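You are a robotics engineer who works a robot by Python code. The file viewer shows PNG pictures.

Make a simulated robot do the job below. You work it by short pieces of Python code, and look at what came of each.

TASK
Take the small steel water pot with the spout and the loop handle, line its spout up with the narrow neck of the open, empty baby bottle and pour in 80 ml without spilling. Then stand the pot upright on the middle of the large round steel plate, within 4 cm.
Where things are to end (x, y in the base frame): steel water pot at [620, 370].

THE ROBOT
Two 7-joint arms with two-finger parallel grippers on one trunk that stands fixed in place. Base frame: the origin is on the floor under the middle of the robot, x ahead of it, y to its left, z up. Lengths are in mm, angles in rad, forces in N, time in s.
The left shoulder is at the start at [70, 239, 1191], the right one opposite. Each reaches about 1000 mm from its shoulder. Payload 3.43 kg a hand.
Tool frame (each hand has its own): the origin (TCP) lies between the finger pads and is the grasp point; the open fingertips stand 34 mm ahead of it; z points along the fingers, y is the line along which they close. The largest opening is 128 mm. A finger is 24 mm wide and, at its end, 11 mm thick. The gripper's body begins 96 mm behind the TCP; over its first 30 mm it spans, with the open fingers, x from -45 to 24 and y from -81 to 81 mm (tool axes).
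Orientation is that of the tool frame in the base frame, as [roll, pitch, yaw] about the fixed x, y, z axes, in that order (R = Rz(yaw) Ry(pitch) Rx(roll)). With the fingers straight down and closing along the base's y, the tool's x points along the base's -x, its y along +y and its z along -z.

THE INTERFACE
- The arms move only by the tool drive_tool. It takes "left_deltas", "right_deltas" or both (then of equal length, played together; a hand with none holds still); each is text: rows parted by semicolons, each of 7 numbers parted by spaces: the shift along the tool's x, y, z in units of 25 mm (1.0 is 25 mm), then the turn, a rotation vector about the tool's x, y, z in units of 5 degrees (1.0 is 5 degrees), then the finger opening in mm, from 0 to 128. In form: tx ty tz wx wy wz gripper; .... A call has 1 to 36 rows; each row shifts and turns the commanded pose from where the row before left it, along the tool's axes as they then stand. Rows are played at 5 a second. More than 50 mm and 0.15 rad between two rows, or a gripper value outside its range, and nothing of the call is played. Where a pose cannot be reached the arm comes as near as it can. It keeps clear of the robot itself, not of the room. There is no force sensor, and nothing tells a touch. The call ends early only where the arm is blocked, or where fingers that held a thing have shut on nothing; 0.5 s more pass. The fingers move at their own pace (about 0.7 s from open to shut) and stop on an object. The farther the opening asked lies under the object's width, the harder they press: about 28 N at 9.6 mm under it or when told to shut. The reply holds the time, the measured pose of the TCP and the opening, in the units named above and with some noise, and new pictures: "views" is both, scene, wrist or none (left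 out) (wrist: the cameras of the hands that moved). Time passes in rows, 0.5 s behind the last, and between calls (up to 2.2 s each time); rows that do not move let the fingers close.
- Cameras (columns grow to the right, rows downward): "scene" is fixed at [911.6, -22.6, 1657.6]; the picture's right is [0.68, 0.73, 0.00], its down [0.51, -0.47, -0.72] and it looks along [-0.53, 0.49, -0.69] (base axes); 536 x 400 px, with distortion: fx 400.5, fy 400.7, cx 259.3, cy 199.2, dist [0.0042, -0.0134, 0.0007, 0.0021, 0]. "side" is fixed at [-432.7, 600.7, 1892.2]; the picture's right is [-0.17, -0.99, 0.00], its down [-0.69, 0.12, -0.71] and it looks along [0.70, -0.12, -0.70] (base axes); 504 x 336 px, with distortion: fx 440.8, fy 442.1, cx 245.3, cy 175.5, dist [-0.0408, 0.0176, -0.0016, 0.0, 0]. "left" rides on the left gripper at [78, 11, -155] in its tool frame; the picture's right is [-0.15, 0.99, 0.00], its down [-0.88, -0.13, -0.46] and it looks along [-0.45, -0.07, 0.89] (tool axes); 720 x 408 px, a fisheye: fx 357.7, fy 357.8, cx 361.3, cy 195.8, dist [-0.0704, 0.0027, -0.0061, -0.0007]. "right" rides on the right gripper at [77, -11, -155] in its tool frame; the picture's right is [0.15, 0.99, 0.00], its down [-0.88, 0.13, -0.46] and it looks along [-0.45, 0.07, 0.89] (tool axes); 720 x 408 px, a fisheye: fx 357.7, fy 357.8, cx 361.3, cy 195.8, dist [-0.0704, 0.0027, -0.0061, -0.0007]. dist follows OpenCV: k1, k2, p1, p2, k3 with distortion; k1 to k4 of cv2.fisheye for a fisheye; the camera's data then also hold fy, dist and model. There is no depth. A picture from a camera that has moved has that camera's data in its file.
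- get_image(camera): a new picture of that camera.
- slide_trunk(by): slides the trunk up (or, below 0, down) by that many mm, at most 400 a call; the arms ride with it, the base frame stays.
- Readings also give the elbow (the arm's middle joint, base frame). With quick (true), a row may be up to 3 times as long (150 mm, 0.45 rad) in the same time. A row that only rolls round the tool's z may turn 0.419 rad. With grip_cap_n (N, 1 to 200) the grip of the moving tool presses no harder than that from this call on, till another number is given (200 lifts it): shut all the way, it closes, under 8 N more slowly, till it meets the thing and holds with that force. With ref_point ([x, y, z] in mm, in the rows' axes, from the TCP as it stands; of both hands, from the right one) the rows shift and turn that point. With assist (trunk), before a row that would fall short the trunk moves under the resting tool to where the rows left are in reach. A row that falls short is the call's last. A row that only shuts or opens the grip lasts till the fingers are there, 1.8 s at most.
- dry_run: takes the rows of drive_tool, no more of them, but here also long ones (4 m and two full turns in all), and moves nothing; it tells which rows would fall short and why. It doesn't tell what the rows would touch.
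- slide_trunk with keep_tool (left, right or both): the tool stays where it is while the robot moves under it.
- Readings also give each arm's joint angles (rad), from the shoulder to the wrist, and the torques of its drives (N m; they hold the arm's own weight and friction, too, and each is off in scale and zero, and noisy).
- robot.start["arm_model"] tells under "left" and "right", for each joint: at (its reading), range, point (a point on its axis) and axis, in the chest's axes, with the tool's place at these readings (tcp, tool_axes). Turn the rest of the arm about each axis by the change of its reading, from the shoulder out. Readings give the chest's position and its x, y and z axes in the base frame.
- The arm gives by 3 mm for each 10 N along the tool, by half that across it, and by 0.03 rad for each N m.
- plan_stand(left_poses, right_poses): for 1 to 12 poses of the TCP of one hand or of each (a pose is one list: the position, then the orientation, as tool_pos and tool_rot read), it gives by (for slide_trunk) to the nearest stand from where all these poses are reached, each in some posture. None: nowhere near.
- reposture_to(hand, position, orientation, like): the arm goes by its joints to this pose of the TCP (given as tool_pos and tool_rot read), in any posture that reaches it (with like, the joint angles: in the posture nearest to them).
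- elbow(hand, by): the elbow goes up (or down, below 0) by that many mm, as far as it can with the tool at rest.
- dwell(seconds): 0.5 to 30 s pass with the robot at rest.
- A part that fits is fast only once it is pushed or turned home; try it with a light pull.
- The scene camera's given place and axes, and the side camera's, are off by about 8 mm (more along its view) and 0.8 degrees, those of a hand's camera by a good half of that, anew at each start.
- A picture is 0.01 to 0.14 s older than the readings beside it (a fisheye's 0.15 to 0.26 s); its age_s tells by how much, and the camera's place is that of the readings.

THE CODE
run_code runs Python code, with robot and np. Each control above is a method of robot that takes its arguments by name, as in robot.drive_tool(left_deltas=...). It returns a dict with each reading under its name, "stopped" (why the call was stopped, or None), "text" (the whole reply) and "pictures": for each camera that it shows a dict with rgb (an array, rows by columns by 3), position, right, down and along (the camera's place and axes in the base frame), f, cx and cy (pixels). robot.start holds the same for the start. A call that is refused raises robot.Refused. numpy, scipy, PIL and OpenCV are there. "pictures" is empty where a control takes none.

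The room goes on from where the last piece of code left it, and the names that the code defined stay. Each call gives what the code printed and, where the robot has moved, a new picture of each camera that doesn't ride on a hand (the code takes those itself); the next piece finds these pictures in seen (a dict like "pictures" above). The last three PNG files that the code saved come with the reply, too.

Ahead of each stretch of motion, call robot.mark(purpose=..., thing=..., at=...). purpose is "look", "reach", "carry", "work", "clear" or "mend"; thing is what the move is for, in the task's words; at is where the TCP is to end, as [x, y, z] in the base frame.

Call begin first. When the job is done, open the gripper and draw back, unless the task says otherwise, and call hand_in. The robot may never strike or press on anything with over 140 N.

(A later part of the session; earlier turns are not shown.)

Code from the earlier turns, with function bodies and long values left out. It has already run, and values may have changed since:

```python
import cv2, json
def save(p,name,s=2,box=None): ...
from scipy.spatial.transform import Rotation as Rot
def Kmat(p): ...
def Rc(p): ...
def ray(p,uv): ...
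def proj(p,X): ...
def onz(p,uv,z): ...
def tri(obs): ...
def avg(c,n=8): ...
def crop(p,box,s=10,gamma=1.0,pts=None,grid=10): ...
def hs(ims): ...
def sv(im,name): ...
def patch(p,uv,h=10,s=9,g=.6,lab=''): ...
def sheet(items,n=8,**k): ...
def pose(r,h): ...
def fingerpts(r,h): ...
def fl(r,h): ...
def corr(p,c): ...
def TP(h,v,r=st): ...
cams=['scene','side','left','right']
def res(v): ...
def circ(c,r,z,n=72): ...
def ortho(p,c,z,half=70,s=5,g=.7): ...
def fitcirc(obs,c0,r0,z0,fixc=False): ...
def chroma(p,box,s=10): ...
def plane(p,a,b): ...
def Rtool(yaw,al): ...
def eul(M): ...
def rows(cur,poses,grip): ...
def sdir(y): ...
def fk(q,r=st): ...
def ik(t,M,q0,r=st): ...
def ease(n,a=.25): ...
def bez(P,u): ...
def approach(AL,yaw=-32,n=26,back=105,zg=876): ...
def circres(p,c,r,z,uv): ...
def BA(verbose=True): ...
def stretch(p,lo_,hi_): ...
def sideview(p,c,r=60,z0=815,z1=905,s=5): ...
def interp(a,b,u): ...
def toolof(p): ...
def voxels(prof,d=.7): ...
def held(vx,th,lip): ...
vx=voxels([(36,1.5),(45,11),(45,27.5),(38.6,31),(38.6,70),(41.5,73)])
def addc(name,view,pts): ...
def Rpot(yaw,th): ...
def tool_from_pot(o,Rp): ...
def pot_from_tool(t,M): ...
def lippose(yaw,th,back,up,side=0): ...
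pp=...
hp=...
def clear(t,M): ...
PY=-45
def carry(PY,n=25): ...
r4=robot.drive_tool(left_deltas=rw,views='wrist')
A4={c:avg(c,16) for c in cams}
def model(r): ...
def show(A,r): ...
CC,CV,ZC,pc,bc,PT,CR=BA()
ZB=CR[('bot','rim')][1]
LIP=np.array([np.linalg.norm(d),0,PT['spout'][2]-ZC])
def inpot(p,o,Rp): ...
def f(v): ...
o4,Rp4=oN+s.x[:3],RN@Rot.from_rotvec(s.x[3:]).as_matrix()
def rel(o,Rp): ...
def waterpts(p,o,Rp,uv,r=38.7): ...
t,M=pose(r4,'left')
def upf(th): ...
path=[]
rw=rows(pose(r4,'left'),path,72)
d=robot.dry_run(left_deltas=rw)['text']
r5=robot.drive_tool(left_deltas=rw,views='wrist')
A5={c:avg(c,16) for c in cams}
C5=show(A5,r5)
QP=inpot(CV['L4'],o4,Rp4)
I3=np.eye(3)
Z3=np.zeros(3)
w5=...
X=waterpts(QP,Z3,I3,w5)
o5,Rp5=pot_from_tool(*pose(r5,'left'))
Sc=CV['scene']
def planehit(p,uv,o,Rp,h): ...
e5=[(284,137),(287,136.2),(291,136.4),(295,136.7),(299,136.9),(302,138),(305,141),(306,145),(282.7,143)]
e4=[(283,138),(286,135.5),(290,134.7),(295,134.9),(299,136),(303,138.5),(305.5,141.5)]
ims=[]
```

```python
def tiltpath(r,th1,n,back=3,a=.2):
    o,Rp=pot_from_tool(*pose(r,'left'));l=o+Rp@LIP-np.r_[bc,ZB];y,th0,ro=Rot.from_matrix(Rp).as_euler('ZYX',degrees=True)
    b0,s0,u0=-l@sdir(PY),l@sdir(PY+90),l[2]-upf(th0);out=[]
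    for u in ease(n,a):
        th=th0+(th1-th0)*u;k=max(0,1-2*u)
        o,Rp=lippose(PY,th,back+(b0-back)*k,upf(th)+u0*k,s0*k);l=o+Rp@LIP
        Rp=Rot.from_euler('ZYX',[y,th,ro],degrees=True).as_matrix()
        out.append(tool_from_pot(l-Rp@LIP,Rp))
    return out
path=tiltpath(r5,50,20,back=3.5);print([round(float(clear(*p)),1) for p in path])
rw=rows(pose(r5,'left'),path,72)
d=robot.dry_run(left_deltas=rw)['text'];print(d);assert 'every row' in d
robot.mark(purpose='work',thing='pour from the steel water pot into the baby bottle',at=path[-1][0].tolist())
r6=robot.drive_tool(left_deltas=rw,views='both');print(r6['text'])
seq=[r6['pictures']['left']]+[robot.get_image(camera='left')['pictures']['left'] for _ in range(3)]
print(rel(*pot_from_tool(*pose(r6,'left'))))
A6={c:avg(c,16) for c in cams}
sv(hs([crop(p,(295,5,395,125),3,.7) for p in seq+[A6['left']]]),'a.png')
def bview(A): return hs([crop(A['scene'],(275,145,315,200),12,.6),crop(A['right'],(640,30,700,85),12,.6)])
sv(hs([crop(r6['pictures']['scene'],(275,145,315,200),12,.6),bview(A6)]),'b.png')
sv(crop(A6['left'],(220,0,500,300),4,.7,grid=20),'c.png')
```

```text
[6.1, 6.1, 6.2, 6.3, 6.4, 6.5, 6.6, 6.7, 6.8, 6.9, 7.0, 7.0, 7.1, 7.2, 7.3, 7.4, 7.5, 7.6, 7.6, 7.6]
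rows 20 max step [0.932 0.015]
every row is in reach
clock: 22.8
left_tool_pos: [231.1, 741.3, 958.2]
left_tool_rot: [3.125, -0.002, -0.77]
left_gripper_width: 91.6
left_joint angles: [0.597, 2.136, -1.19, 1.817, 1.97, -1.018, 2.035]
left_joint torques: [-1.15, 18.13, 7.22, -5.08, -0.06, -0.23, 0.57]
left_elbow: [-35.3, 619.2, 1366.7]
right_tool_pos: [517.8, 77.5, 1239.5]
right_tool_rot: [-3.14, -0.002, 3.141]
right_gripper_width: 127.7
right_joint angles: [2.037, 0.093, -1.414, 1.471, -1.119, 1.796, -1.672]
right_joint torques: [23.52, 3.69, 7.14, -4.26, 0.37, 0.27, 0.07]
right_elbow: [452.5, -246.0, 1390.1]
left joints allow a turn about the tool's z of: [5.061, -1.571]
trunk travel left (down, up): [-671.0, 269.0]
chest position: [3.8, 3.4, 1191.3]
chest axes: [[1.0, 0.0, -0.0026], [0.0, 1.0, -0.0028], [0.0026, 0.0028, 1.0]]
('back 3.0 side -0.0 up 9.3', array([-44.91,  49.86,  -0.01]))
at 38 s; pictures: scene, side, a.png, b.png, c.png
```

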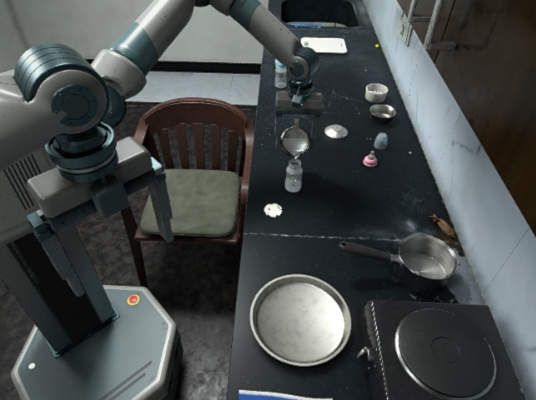

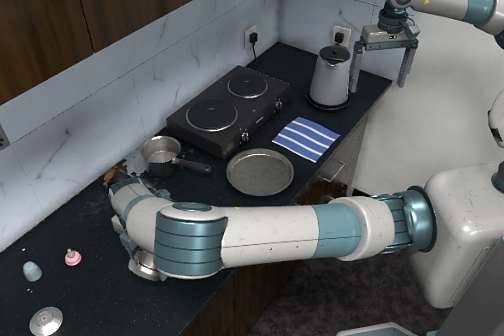

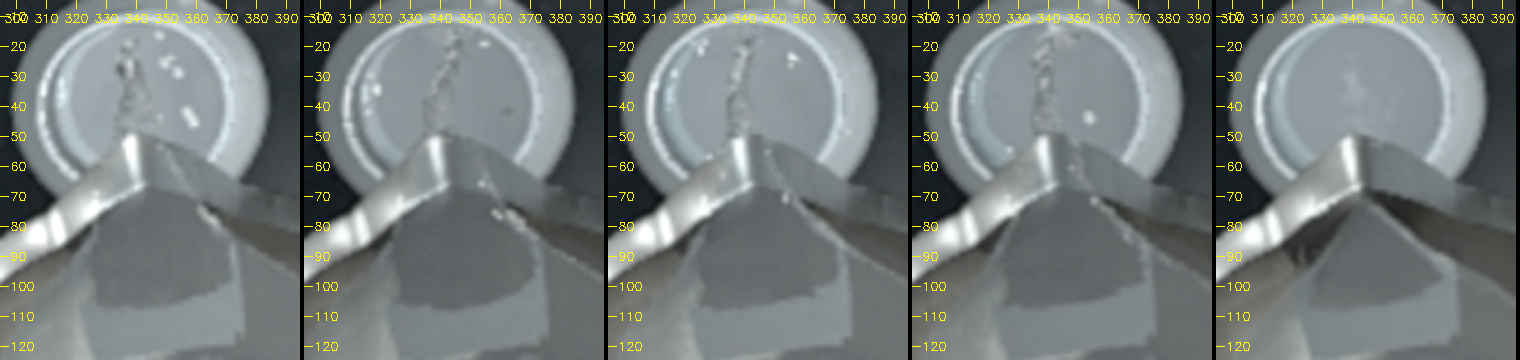

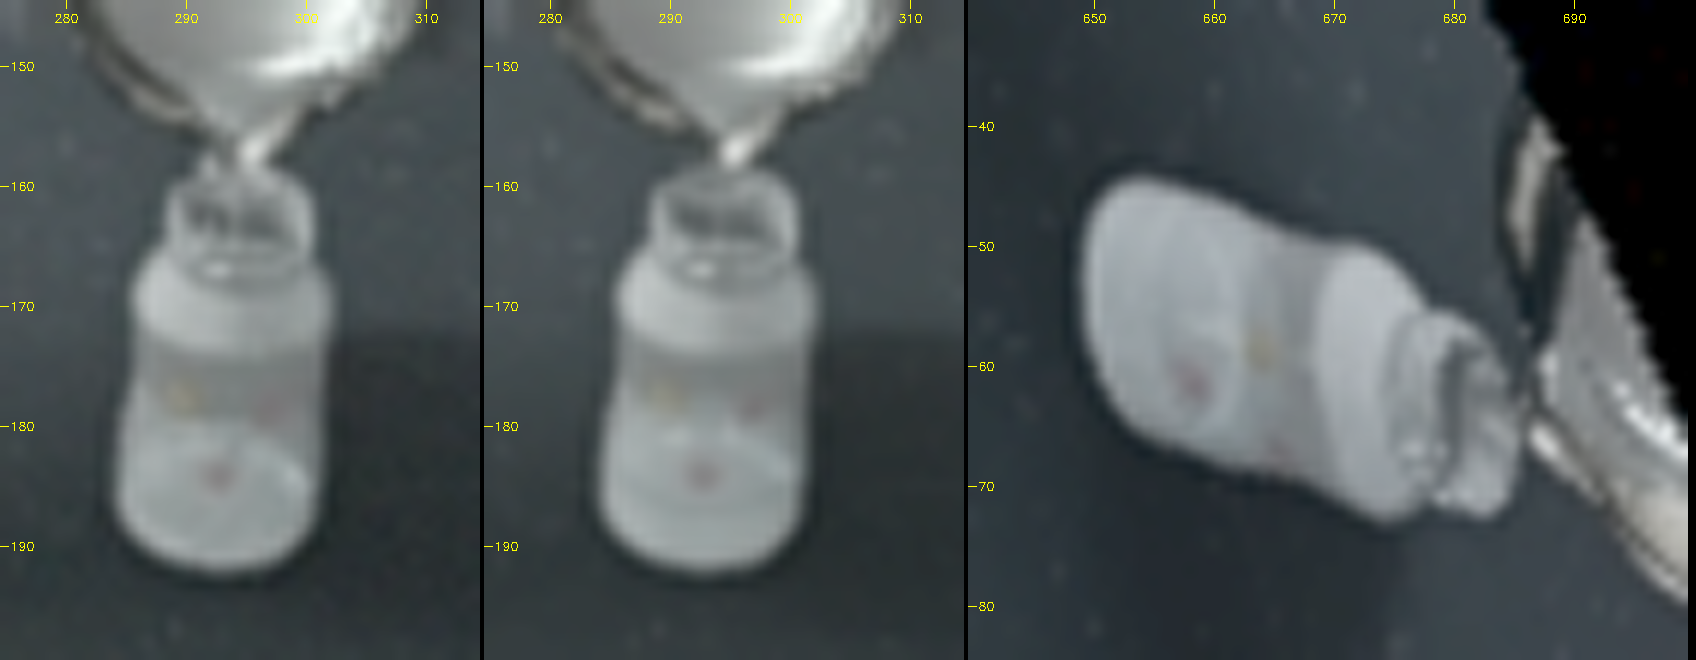

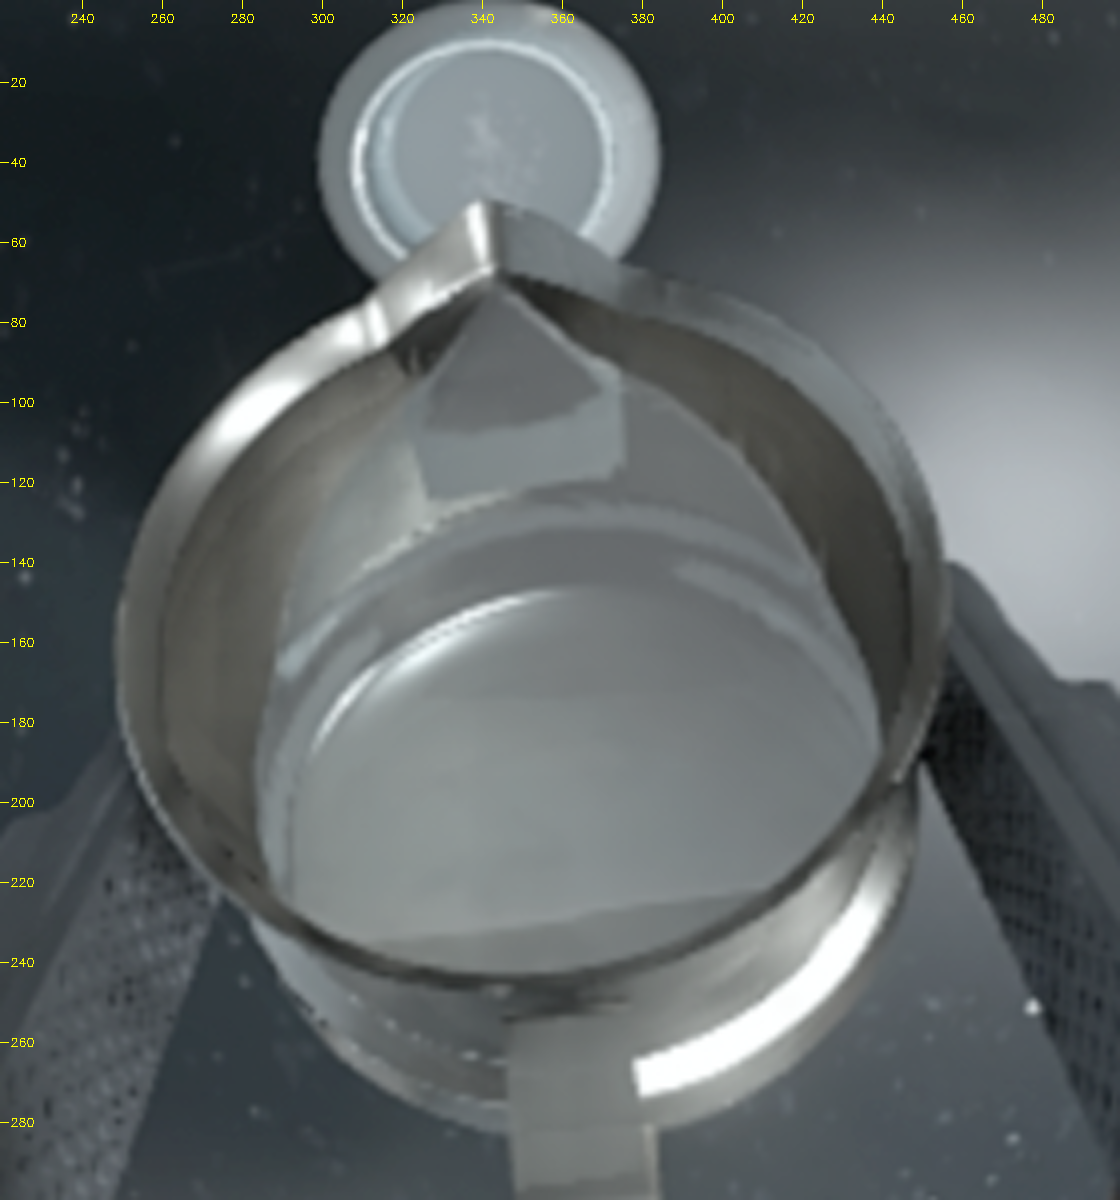

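```python
A6={c:avg(c,16) for c in ['scene','right','left']}
def dif(a,b,k=4): return {'rgb':np.clip(100+k*(a['rgb'].astype(float)-b['rgb']),0,255).astype(np.uint8)}
def levelview(A,ref,name):
    ims=[]
    for c in('scene','right'):
        p=corr(A[c],CC[c]) if c=='scene' else dict(CV['right'],rgb=A[c]['rgb'])
        d=np.r_[bc,0]-p['position'];d[2]=0;d/=np.linalg.norm(d);e=np.array([d[1],-d[0],0]);s=6
        U,H=np.meshgrid(np.arange(-32,32,1/s),np.arange(125,-25,-1/s))
        q=proj(p,np.r_[bc,ZC]+U.reshape(-1,1)*e+H.reshape(-1,1)*[0,0,1]).astype(np.float32)
        for src in (stretch(A[c],20,160),dif(A[c],ref[c])):
            im=cv2.remap(src['rgb'],q[:,0].reshape(U.shape),q[:,1].reshape(U.shape),cv2.INTER_CUBIC)
            for h in range(-20,125,10):
                y=int((125-h)*s);cv2.line(im,(0,y),(10,y),(255,255,0),1);cv2.putText(im,str(h),(12,y+4),0,.4,(255,255,0),1);cv2.circle(im,(32*s,y),1,(255,0,0),-1)
            ims.append(im)
        v=p['position']-np.r_[bc,ZC+30];print(c,'tan elev',v[2]/np.hypot(*v[:2]))
    sv(hs(ims),name)
levelview(A6,A5,'a.png')
sv(hs([crop(stretch(A6['left'],60,200),(290,0,395,100),8,1),crop(stretch(A5['left'],40,200),(290,0,395,100),8,1)]),'b.png')
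sv(crop(A6['left'],(240,35,470,285),5,.8),'c.png')
```

```text
scene tan elev 0.8575903109952087
right tan elev 0.8401076750427917
at 38 s; pictures: a.png, b.png, c.png
```

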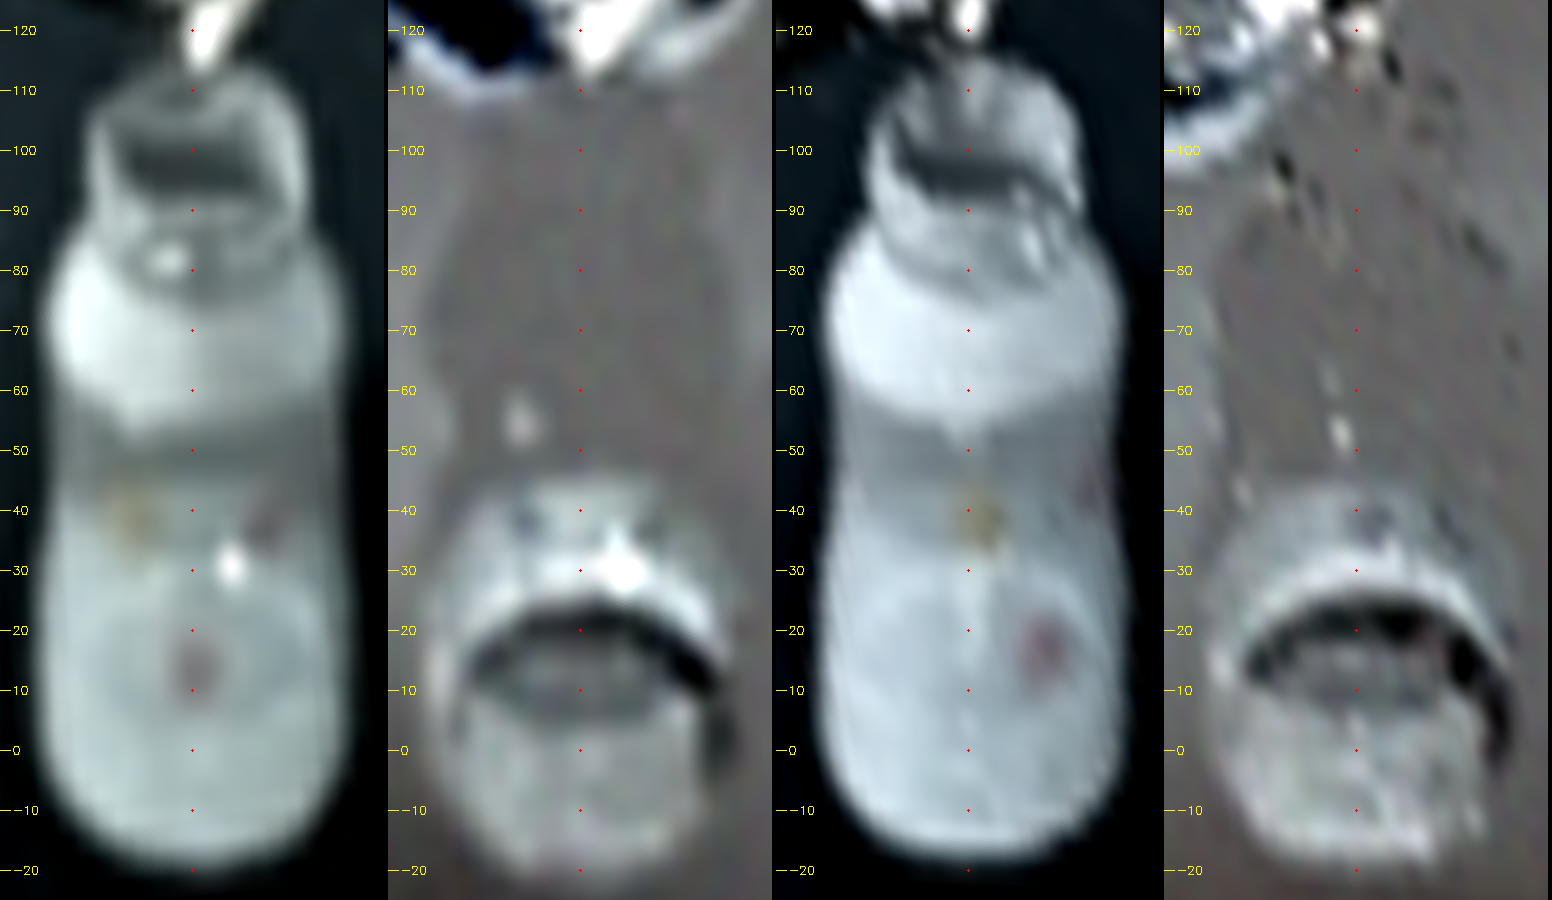

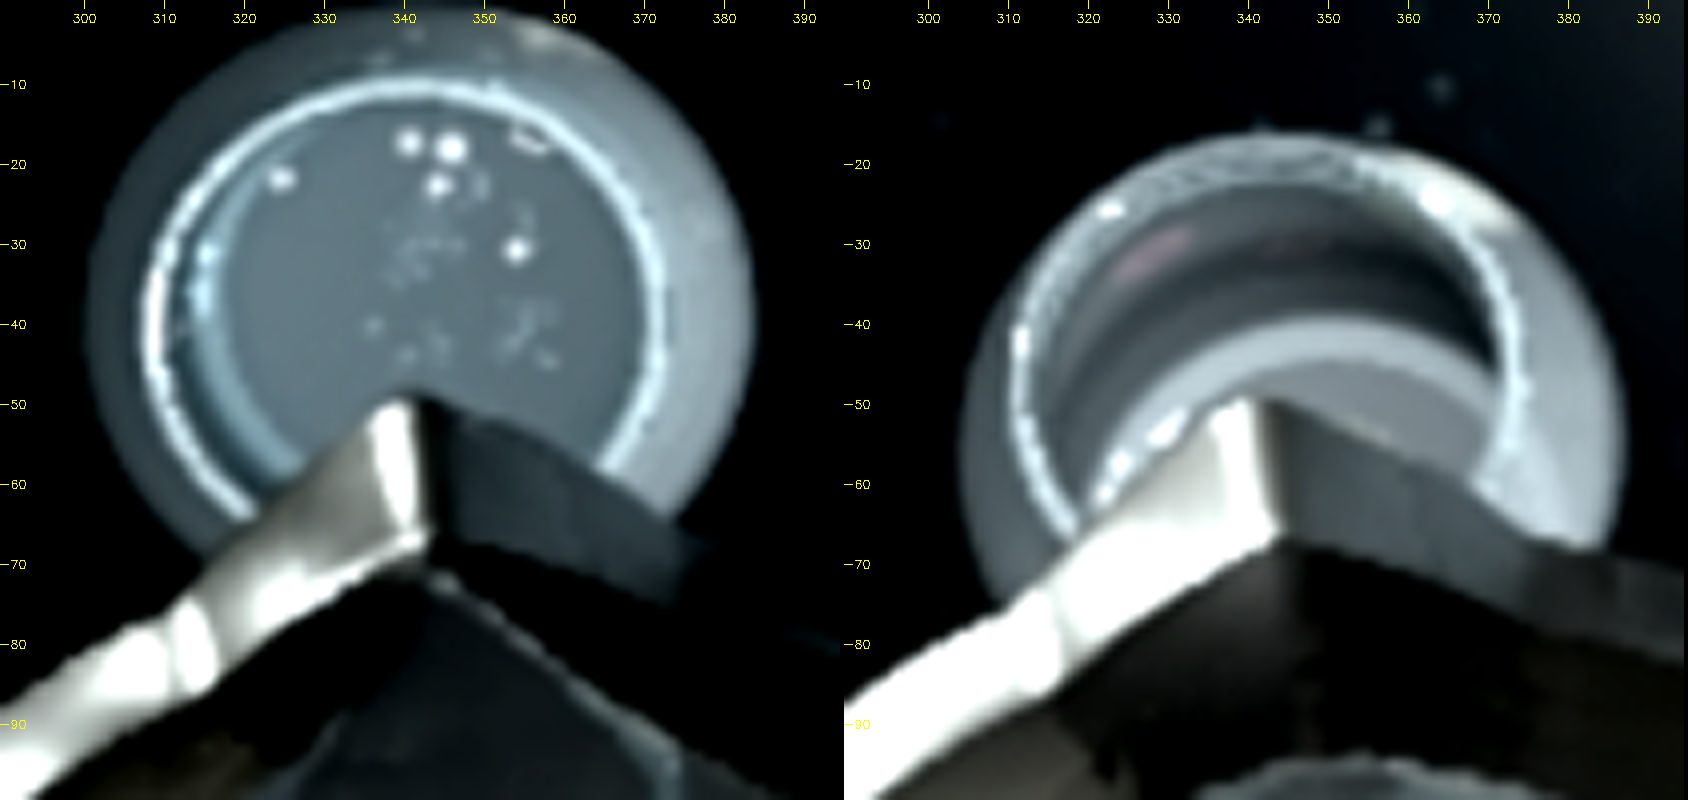

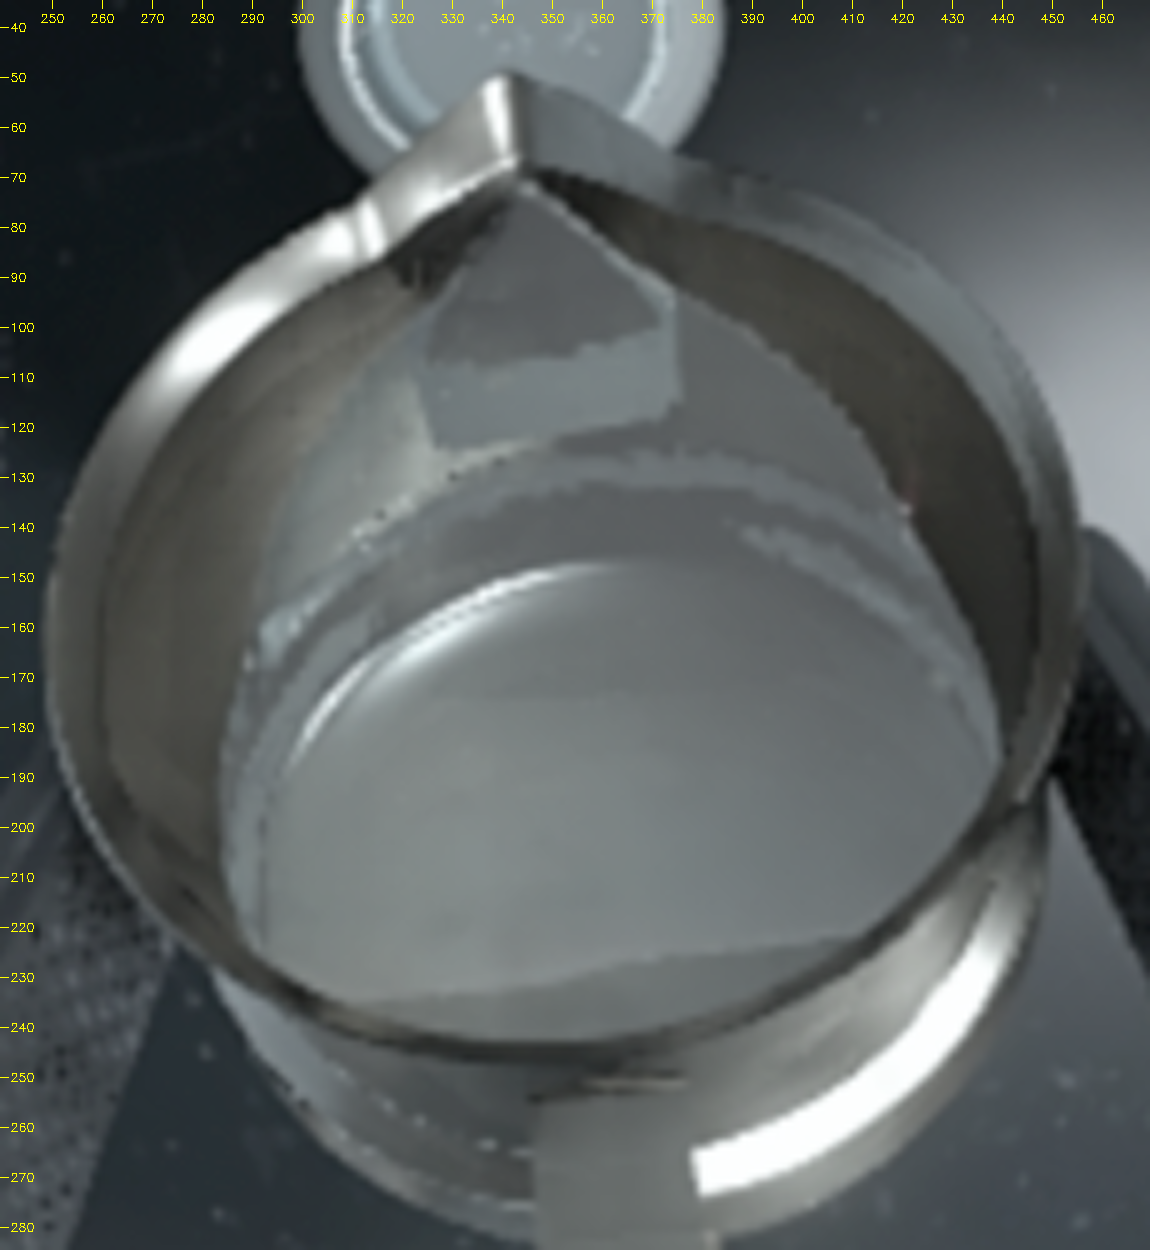

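```python
o6,Rp6=pot_from_tool(*pose(r6,'left'))
e6=[(315,235),(335,232.8),(355,229.5),(370,225.8),(390,223.8),(408,221.8)]
for hb in(1.5,3):
    X=onz(QP,e6,hb);print(np.c_[X,(X@Rp6.T)[:,2]/Rp6[2,2]].round(1))
w6=[(286,175),(291,152),(298,131),(310,112),(322,99),(376,93),(392,103),(408,118),(420,137),(430,158)]
for r in(38.7,37):
    X=waterpts(QP,Z3,I3,w6,r);print(r,np.c_[X,(X@Rp6.T)[:,2]/Rp6[2,2]].round(1)[:,2:].T)
# front tip of the water on candidate planes
dd=ray(QP,(344.5,70.5));nn=Rp6[2]
for h in(14,16,18,20):
    tt=(nn[2]*h-nn@QP['position'])/(nn@dd);print(h,(QP['position']+tt*dd).round(1),held(vx,49.86,(0,h)))
for lip in((44,70),(43,70),(45,70)):
  print(lip,[(th,round(float(held(vx,49.86,lip)-held(vx,th,lip)),1)) for th in(42,43,44,56,57,58,59,60,61,62)])
# bottle outline by height
for c in('scene','right'):
    p=dict(CV[c],rgb=A5[c]['rgb'])
    d=np.r_[bc,0]-p['position'];d[2]=0;d/=np.linalg.norm(d);e=np.array([d[1],-d[0],0])
    out=[]
    for H in range(5,80,5):
        U=np.arange(-32,32,.1);q=proj(p,np.r_[bc,ZC+H]+U[:,None]*e).astype(np.float32)
        gI=cv2.remap(p['rgb'].mean(2).astype(np.float32),q[None,:,0],q[None,:,1],cv2.INTER_CUBIC)[0]
        gr=np.convolve(np.gradient(gI),np.ones(15),'same');out.append(round((U[470+gr[470:].argmin()]-U[gr[:170].argmax()])/2,1))
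    print(c,np.array(out))
# L1 silhouette
for uv in[(618,252.3),(625,249),(632,245.5),(640,243),(647,239.8),(652,236.5),(657,232.5),(655,297.5),(662,296)]:
    dd=ray(CV['L1'],uv);c=CV['L1']['position']-np.r_[bc,ZC];tt=-(c[:2]@dd[:2])/(dd[:2]@dd[:2]);X=c+tt*dd;print(uv,np.hypot(*X[:2]).round(1),X[2].round(1))
```

```text
[[-13.   28.8   1.5  17. ]
 [-13.   17.3   1.5  16.9]
 [-12.4   5.9   1.5  16.2]
 [-11.2  -2.7   1.5  14.8]
 [-11.4 -13.9   1.5  15.1]
 [-11.5 -24.1   1.5  15.2]]
[[-13.5  28.5   3.   19. ]
 [-13.5  17.1   3.   19. ]
 [-12.8   5.8   3.   18.2]
 [-11.7  -2.7   3.   16.9]
 [-11.9 -13.8   3.   17.1]
 [-12.  -24.    3.   17.3]]
38.7 [[31.9 38.2 46.1 52.7 57.6 57.5 52.8 47.  39.3 33.3]
 [18.5 13.5 13.2 13.  14.1 14.6 14.4 15.5 16.1 21.3]]
37 [[36.  41.3 48.6 54.9 59.7 59.7 55.3 49.9 43.  38.8]
 [25.3 19.  17.9 17.2 18.2 18.9 19.  20.9 22.7 30.3]]
14 [44.8 -0.3 67.1] 96.34863244994023
16 [43.9 -0.3 68.1] 103.21767247383583
18 [43.  -0.4 69. ] 110.3405722672845
20 [42.1 -0.4 70. ] 117.69803597386004
(44, 70) [(42, -47.2), (43, -40.6), (44, -34.2), (56, 29.8), (57, 34.2), (58, 38.4), (59, 42.4), (60, 46.3), (61, 50.1), (62, 53.8)]
(43, 70) [(42, -47.2), (43, -40.7), (44, -34.3), (56, 30.1), (57, 34.5), (58, 38.7), (59, 42.9), (60, 46.8), (61, 50.7), (62, 54.4)]
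(45, 70) [(42, -47.1), (43, -40.6), (44, -34.1), (56, 29.6), (57, 33.8), (58, 37.9), (59, 41.9), (60, 45.8), (61, 49.5), (62, 53.1)]
scene [25.2 25.3 24.6 26.  25.5 25.5 24.9 24.5 24.4 23.9 23.9 24.  24.3 24.5 24.2]
right [25.2 25.  25.7 25.6 25.5 25.  24.6 23.8 23.6 23.1 23.4 24.  23.8 24.5 24.5]
(618, 252.3) 26.3 7.5
(625, 249) 25.9 19.7
(632, 245.5) 25.7 31.3
(640, 243) 24.2 43.2
(647, 239.8) 23.7 53.7
(652, 236.5) 24.0 61.3
(657, 232.5) 24.7 69.1
(655, 297.5) 23.3 51.0
(662, 296) 23.9 61.0
at 38 s; pictures: none, as the robot has not moved
```

```python
path=tiltpath(r6,58.6,14,back=4)
rw=rows(pose(r6,'left'),path,72)
d=robot.dry_run(left_deltas=rw)['text'];print(d);assert 'every row' in d
robot.mark(purpose='work',thing='pour from the steel water pot into the baby bottle',at=path[-1][0].tolist())
r7=robot.drive_tool(left_deltas=rw,views='both');print(r7['clock'],r7['stopped'],r7['left_gripper_width'])
print(rel(*pot_from_tool(*pose(r7,'left'))))
seq=[r7['pictures']['left']]
for _ in range(3):
    r7b=robot.dwell(seconds=2);seq.append(robot.get_image(camera='left')['pictures']['left'])
    print(r7b['clock'],rel(*pot_from_tool(*pose(r7b,'left'))))
sv(hs([crop(p,(295,0,395,125),4,.7) for p in seq]),'a.png')
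```

```text
rows 14 max step [0.938 0.013]
every row is in reach
41.0 None 91.5
('back 5.2 side 1.8 up 8.9', array([-44.9 ,  58.45,  -0.13]))
43.3 ('back 5.1 side 1.5 up 9.1', array([-44.56,  58.34,   0.31]))
45.7 ('back 5.1 side 1.5 up 9.1', array([-44.56,  58.34,   0.31]))
48.2 ('back 5.1 side 1.5 up 9.1', array([-44.56,  58.34,   0.31]))
at 49 s; pictures: scene, side, a.png
```

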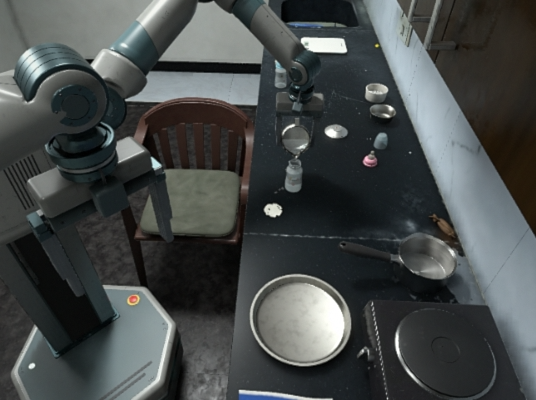

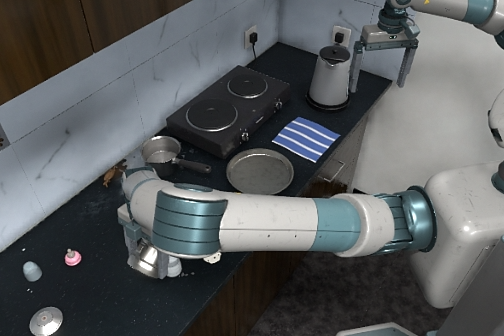

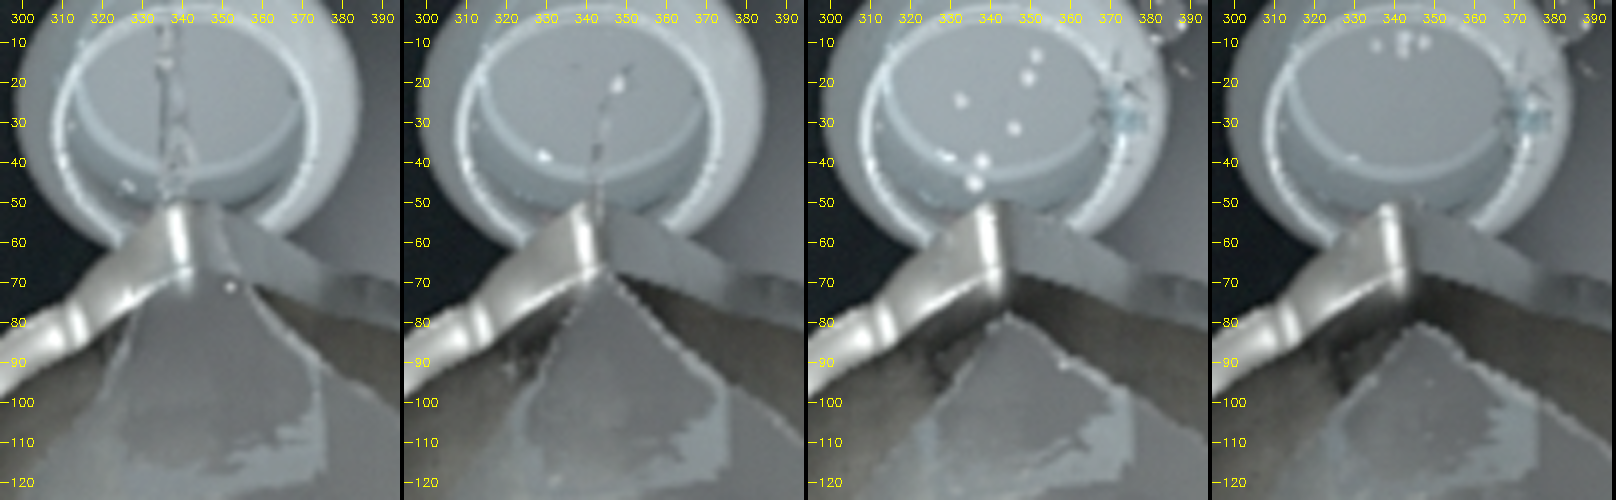

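```python
A7={c:avg(c,16) for c in cams}
levelview(A7,A5,'a.png')
sv(crop(A7['left'],(220,0,500,290),4,.8,grid=20),'c.png')
sv(hs([crop(A7['scene'],(260,150,320,220),9,.6),crop(dif(A7['scene'],A6['scene']),(260,150,320,220),9),crop(A7['right'],(620,20,690,90),9,.6)]),'b.png')
```

```text
scene tan elev 0.8575903109952087
right tan elev 0.8401076750427917
at 51 s; pictures: a.png, c.png, b.png
```

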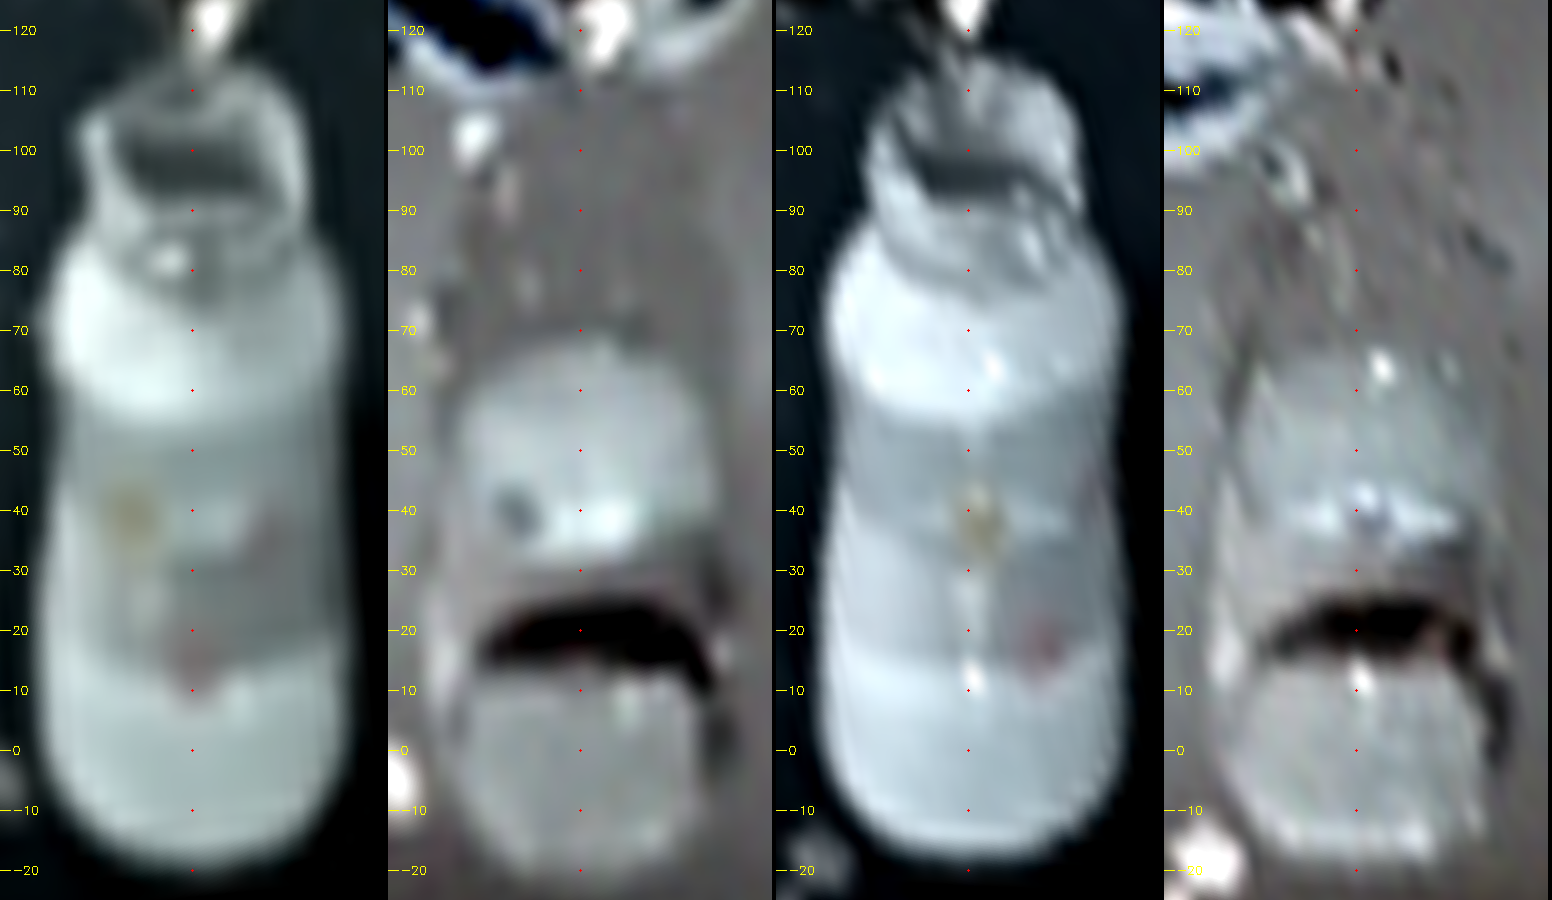

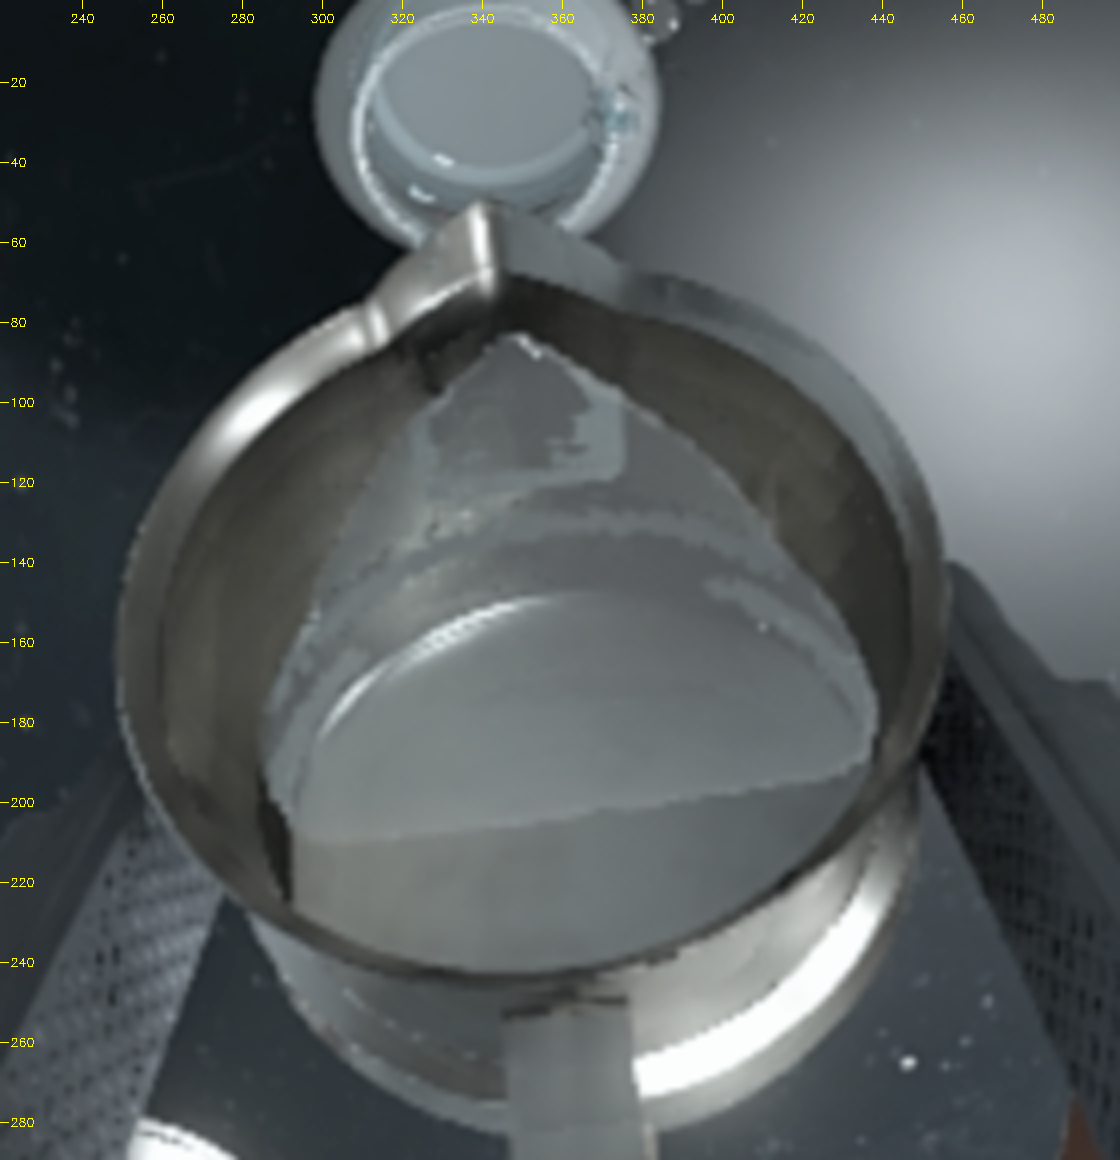

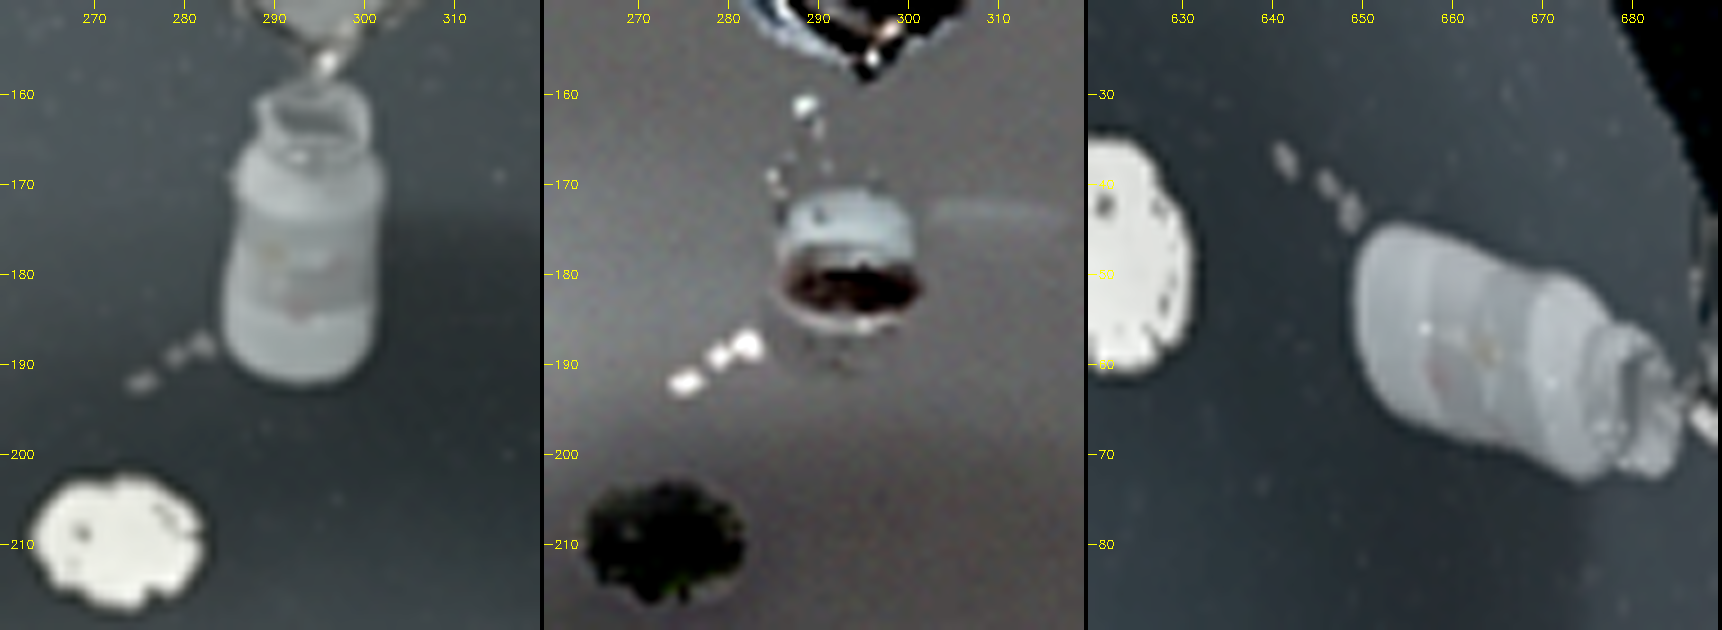

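```python
o7,Rp7=pot_from_tool(*pose(r7b,'left'))
X=onz(QP,[(300,210),(330,207.5),(360,203.5),(390,199.5),(420,194.5)],1.5);hh=((X@Rp7.T)[:,2]/Rp7[2,2]);print(hh,held(vx,58.35,(0,hh.mean())))
Sx_=CV['scene'];Dx_=CV['side']
rimobs=[(Sx_,[(251,314),(262,286),(297,274.3),(335,289),(350.5,322),(339,353),(305,365.5),(266,349)]),(CV['left'],[(184.5,190),(200,153),(234,141.5),(282,162),(305,207),(290,245),(255,257)]),(CV['right'],[(458,170),(480,121),(523,106.5),(560,128),(567,160),(548,203)])]
pl=fitcirc(rimobs,np.array([620,370.]),125,848);print(pl)
print(fitcirc([(Sx_,[(258,318),(270,292),(298,283),(330,295),(343,323),(333,349),(303,360),(270,345)]),(CV['left'],[(195,192),(205,162),(236,149),(278,167),(298,207),(285,238),(255,246)])],pl[0][2:],110,826,True))
print('handle tip',tri([(Sx_,(338,246.5)),(CV['left'],(327,190)),(CV['right'],(610,176))]))
tgt=np.r_[(pl[0][2:]+[620,370])/2,ZC+1.0]
print('tcp at place',tool_from_pot(tgt,Rpot(-36,0))[0])
def toplate(FY,n=36):
    y0_,th0,ro=Rot.from_matrix(Rp7).as_euler('ZYX',degrees=True)
    l0=o7+Rp7@LIP;l1=tgt+[0,0,22]+Rpot(FY,0)@LIP;s=sdir(PY)
    P=[l0,l0-10*s+[0,0,15],l0-50*s+[0,0,110],l0-10*s+[0,0,200],l0*.4+l1*.6+[-15,-15,150],l1+[0,0,95],l1]
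    out=[]
    for i,u in enumerate(ease(n,.2)):
        k=np.clip((i+1)/16,0,1);k=k*k*(3-2*k);w=np.clip((u-.35)/.55,0,1);w=w*w*(3-2*w)
        Rp=Rot.from_euler('ZYX',[y0_+(FY-y0_)*w,th0*(1-k),ro*(1-k)],degrees=True).as_matrix()
        out.append(tool_from_pot(bez(P,u)-Rp@LIP,Rp))
    return out
hs_=np.array([[568,543,920]])+np.linspace(0,1,30)[:,None]*np.array([[110,110,-25]])
for FY in(-36,):
    path=toplate(FY);q=np.array(r7b['left_joint angles'])
    for t,M in path:
        q,e_=ik(t,M,q,r7b);o,Rp=pot_from_tool(t,M);X=np.vstack([o+pp@Rp.T,t+hp@M.T])
        print(t.round(),round(Rot.from_matrix(Rp).as_euler('ZYX',degrees=True)[1]),q.round(2),round(e_,1),round(clear(t,M),1),round(np.linalg.norm(X[:,None]-hs_,axis=2).min()))
    print(robot.dry_run(left_deltas=rows(pose(r7b,'left'),path,72))['text'])
    last=tool_from_pot(tgt,Rpot(FY,0))
    print(robot.dry_run(left_deltas=rows(pose(r7b,'left'),path[1::2]+[last,(last[0]-90*last[1][:,2]+[0,0,110],last[1])],72))['text'])
```

```text
[-3.451 -2.562 -3.138 -3.667 -5.162] 64.75048442671694
(array([114.429, 842.449, 615.055, 375.422]), array([-1. ,  1.2, -0.1,  0.1, -0.3,  1.1,  0.5, -1. , -0.7,  0.6, -0.1, -1.2, -0.2,  0.4, -0.6, -0.5,  1.3, -0.2,  0.7, -0. , -0. ]))
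(array([ 97.922, 831.164]), array([-0.8, -0.4, -0.6,  0.5,  0.3,  0.9,  0.3, -1. , -1.1, -0.2, -0.3, -1.1,  1.4,  2.4, -1. ]))
handle tip (array([571.441, 544.145, 916.823]), [array([-0.6, -1.1]), array([ 0.6, -1.8]), array([-1.4,  2. ])])
tcp at place [611.279 376.86  862.461]
[233. 741. 967.] 58 [ 0.48  2.13 -1.08  1.85  1.85 -1.06  2.18] 0.0 8.3 329
[232. 742. 966.] 56 [ 0.51  2.13 -1.11  1.84  1.88 -1.05  2.14] 0.0 8.9 330
[231. 744. 964.] 53 [ 0.55  2.13 -1.15  1.82  1.93 -1.04  2.08] 0.0 10.3 331
[228. 746. 963.] 49 [ 0.61  2.13 -1.2   1.79  1.99 -1.03  2.  ] 0.0 13.3 332
[226. 748. 962.] 45 [ 0.68  2.13 -1.25  1.75  2.06 -1.03  1.91] 0.0 18.3 335
[223. 751. 964.] 40 [ 0.75  2.13 -1.31  1.71  2.15 -1.05  1.81] 0.0 24.5 338
[221. 753. 967.] 35 [ 0.83  2.13 -1.37  1.65  2.23 -1.08  1.72] 0.0 30.1 341
[220. 754. 971.] 29 [ 0.91  2.13 -1.42  1.6   2.32 -1.12  1.63] 0.0 29.7 344
[220. 754. 976.] 24 [ 0.98  2.12 -1.46  1.55  2.4  -1.16  1.56] 0.0 29.8 346
[223. 751. 982.] 18 [ 1.04  2.12 -1.5   1.51  2.47 -1.21  1.51] 0.0 26.8 346
[227. 747. 988.] 14 [ 1.09  2.11 -1.53  1.49  2.54 -1.24  1.47] 0.0 26.5 344
[233. 740. 994.] 9 [ 1.13  2.11 -1.55  1.47  2.59 -1.27  1.45] 0.0 26.6 341
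[ 242.  731. 1001.] 5 [ 1.16  2.11 -1.57  1.47  2.64 -1.28  1.44] 0.0 32.3 329
[ 253.  720. 1007.] 3 [ 1.19  2.11 -1.57  1.49  2.67 -1.27  1.45] 0.0 41.0 315
[ 265.  707. 1014.] 1 [ 1.19  2.11 -1.56  1.53  2.69 -1.25  1.47] 0.0 49.1 298
[ 280.  693. 1020.] 0 [ 1.19  2.11 -1.54  1.59  2.69 -1.21  1.51] 0.0 57.3 281
[ 296.  675. 1025.] 0 [ 1.17  2.11 -1.5   1.65  2.68 -1.15  1.56] 0.0 60.9 261
[ 315.  656. 1029.] 0 [ 1.15  2.1  -1.47  1.71  2.67 -1.08  1.62] 0.0 64.4 238
[ 336.  635. 1030.] 0 [ 1.13  2.09 -1.44  1.78  2.65 -1.01  1.69] 0.0 73.4 214
[ 358.  612. 1030.] 0 [ 1.1   2.06 -1.4   1.85  2.63 -0.93  1.76] 0.0 91.9 187
[ 382.  588. 1028.] 0 [ 1.07  2.03 -1.36  1.91  2.59 -0.84  1.84] 0.0 115.9 160
[ 407.  563. 1024.] 0 [ 1.02  1.99 -1.31  1.96  2.54 -0.75  1.93] 0.0 138.5 134
[ 433.  538. 1018.] 0 [ 0.96  1.94 -1.25  2.01  2.47 -0.66  2.04] 0.0 152.4 109
[ 460.  512. 1010.] 0 [ 0.89  1.88 -1.18  2.04  2.37 -0.58  2.18] 0.0 169.1 83
[ 485.  488. 1001.] 0 [ 0.82  1.81 -1.09  2.06  2.22 -0.52  2.36] 0.1 184.4 63
[511. 464. 990.] 0 [ 0.78  1.72 -1.03  2.07  2.02 -0.5   2.56] 0.1 200.4 60
[534. 442. 978.] 0 [ 0.78  1.63 -1.    2.07  1.83 -0.52  2.75] 0.1 218.6 67
[556. 423. 965.] 0 [ 0.79  1.55 -0.99  2.06  1.67 -0.54  2.9 ] 0.0 237.1 73
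[575. 407. 950.] 0 [ 0.8   1.47 -1.    2.04  1.56 -0.56  2.99] 0.0 254.2 63
[591. 394. 935.] 0 [ 0.49  1.36 -0.64  2.01  1.47 -0.66  3.  ] 1.6 268.4 48
[601. 385. 919.] 0 [ 0.35  1.22 -0.42  1.99  1.38 -0.79  3.  ] 0.3 277.3 41
[608. 380. 906.] 0 [ 0.36  1.19 -0.44  1.97  1.35 -0.79  3.  ] 0.0 281.0 39
[610. 378. 896.] 0 [ 0.35  1.17 -0.45  1.95  1.33 -0.78  2.99] 0.0 281.9 34
[611. 377. 889.] 0 [ 0.35  1.16 -0.45  1.94  1.33 -0.78  2.98] 0.0 281.5 31
[611. 377. 885.] 0 [ 0.34  1.16 -0.46  1.94  1.33 -0.77  2.98] 0.0 280.9 29
[611. 377. 884.] 0 [ 0.34  1.16 -0.46  1.94  1.32 -0.77  2.98] 0.0 280.8 29
rows 36 max step [37.223  0.095]
every row is in reach
rows 20 max step [181.464   0.187]
every row is in reach
at 51 s; pictures: scene, side
```

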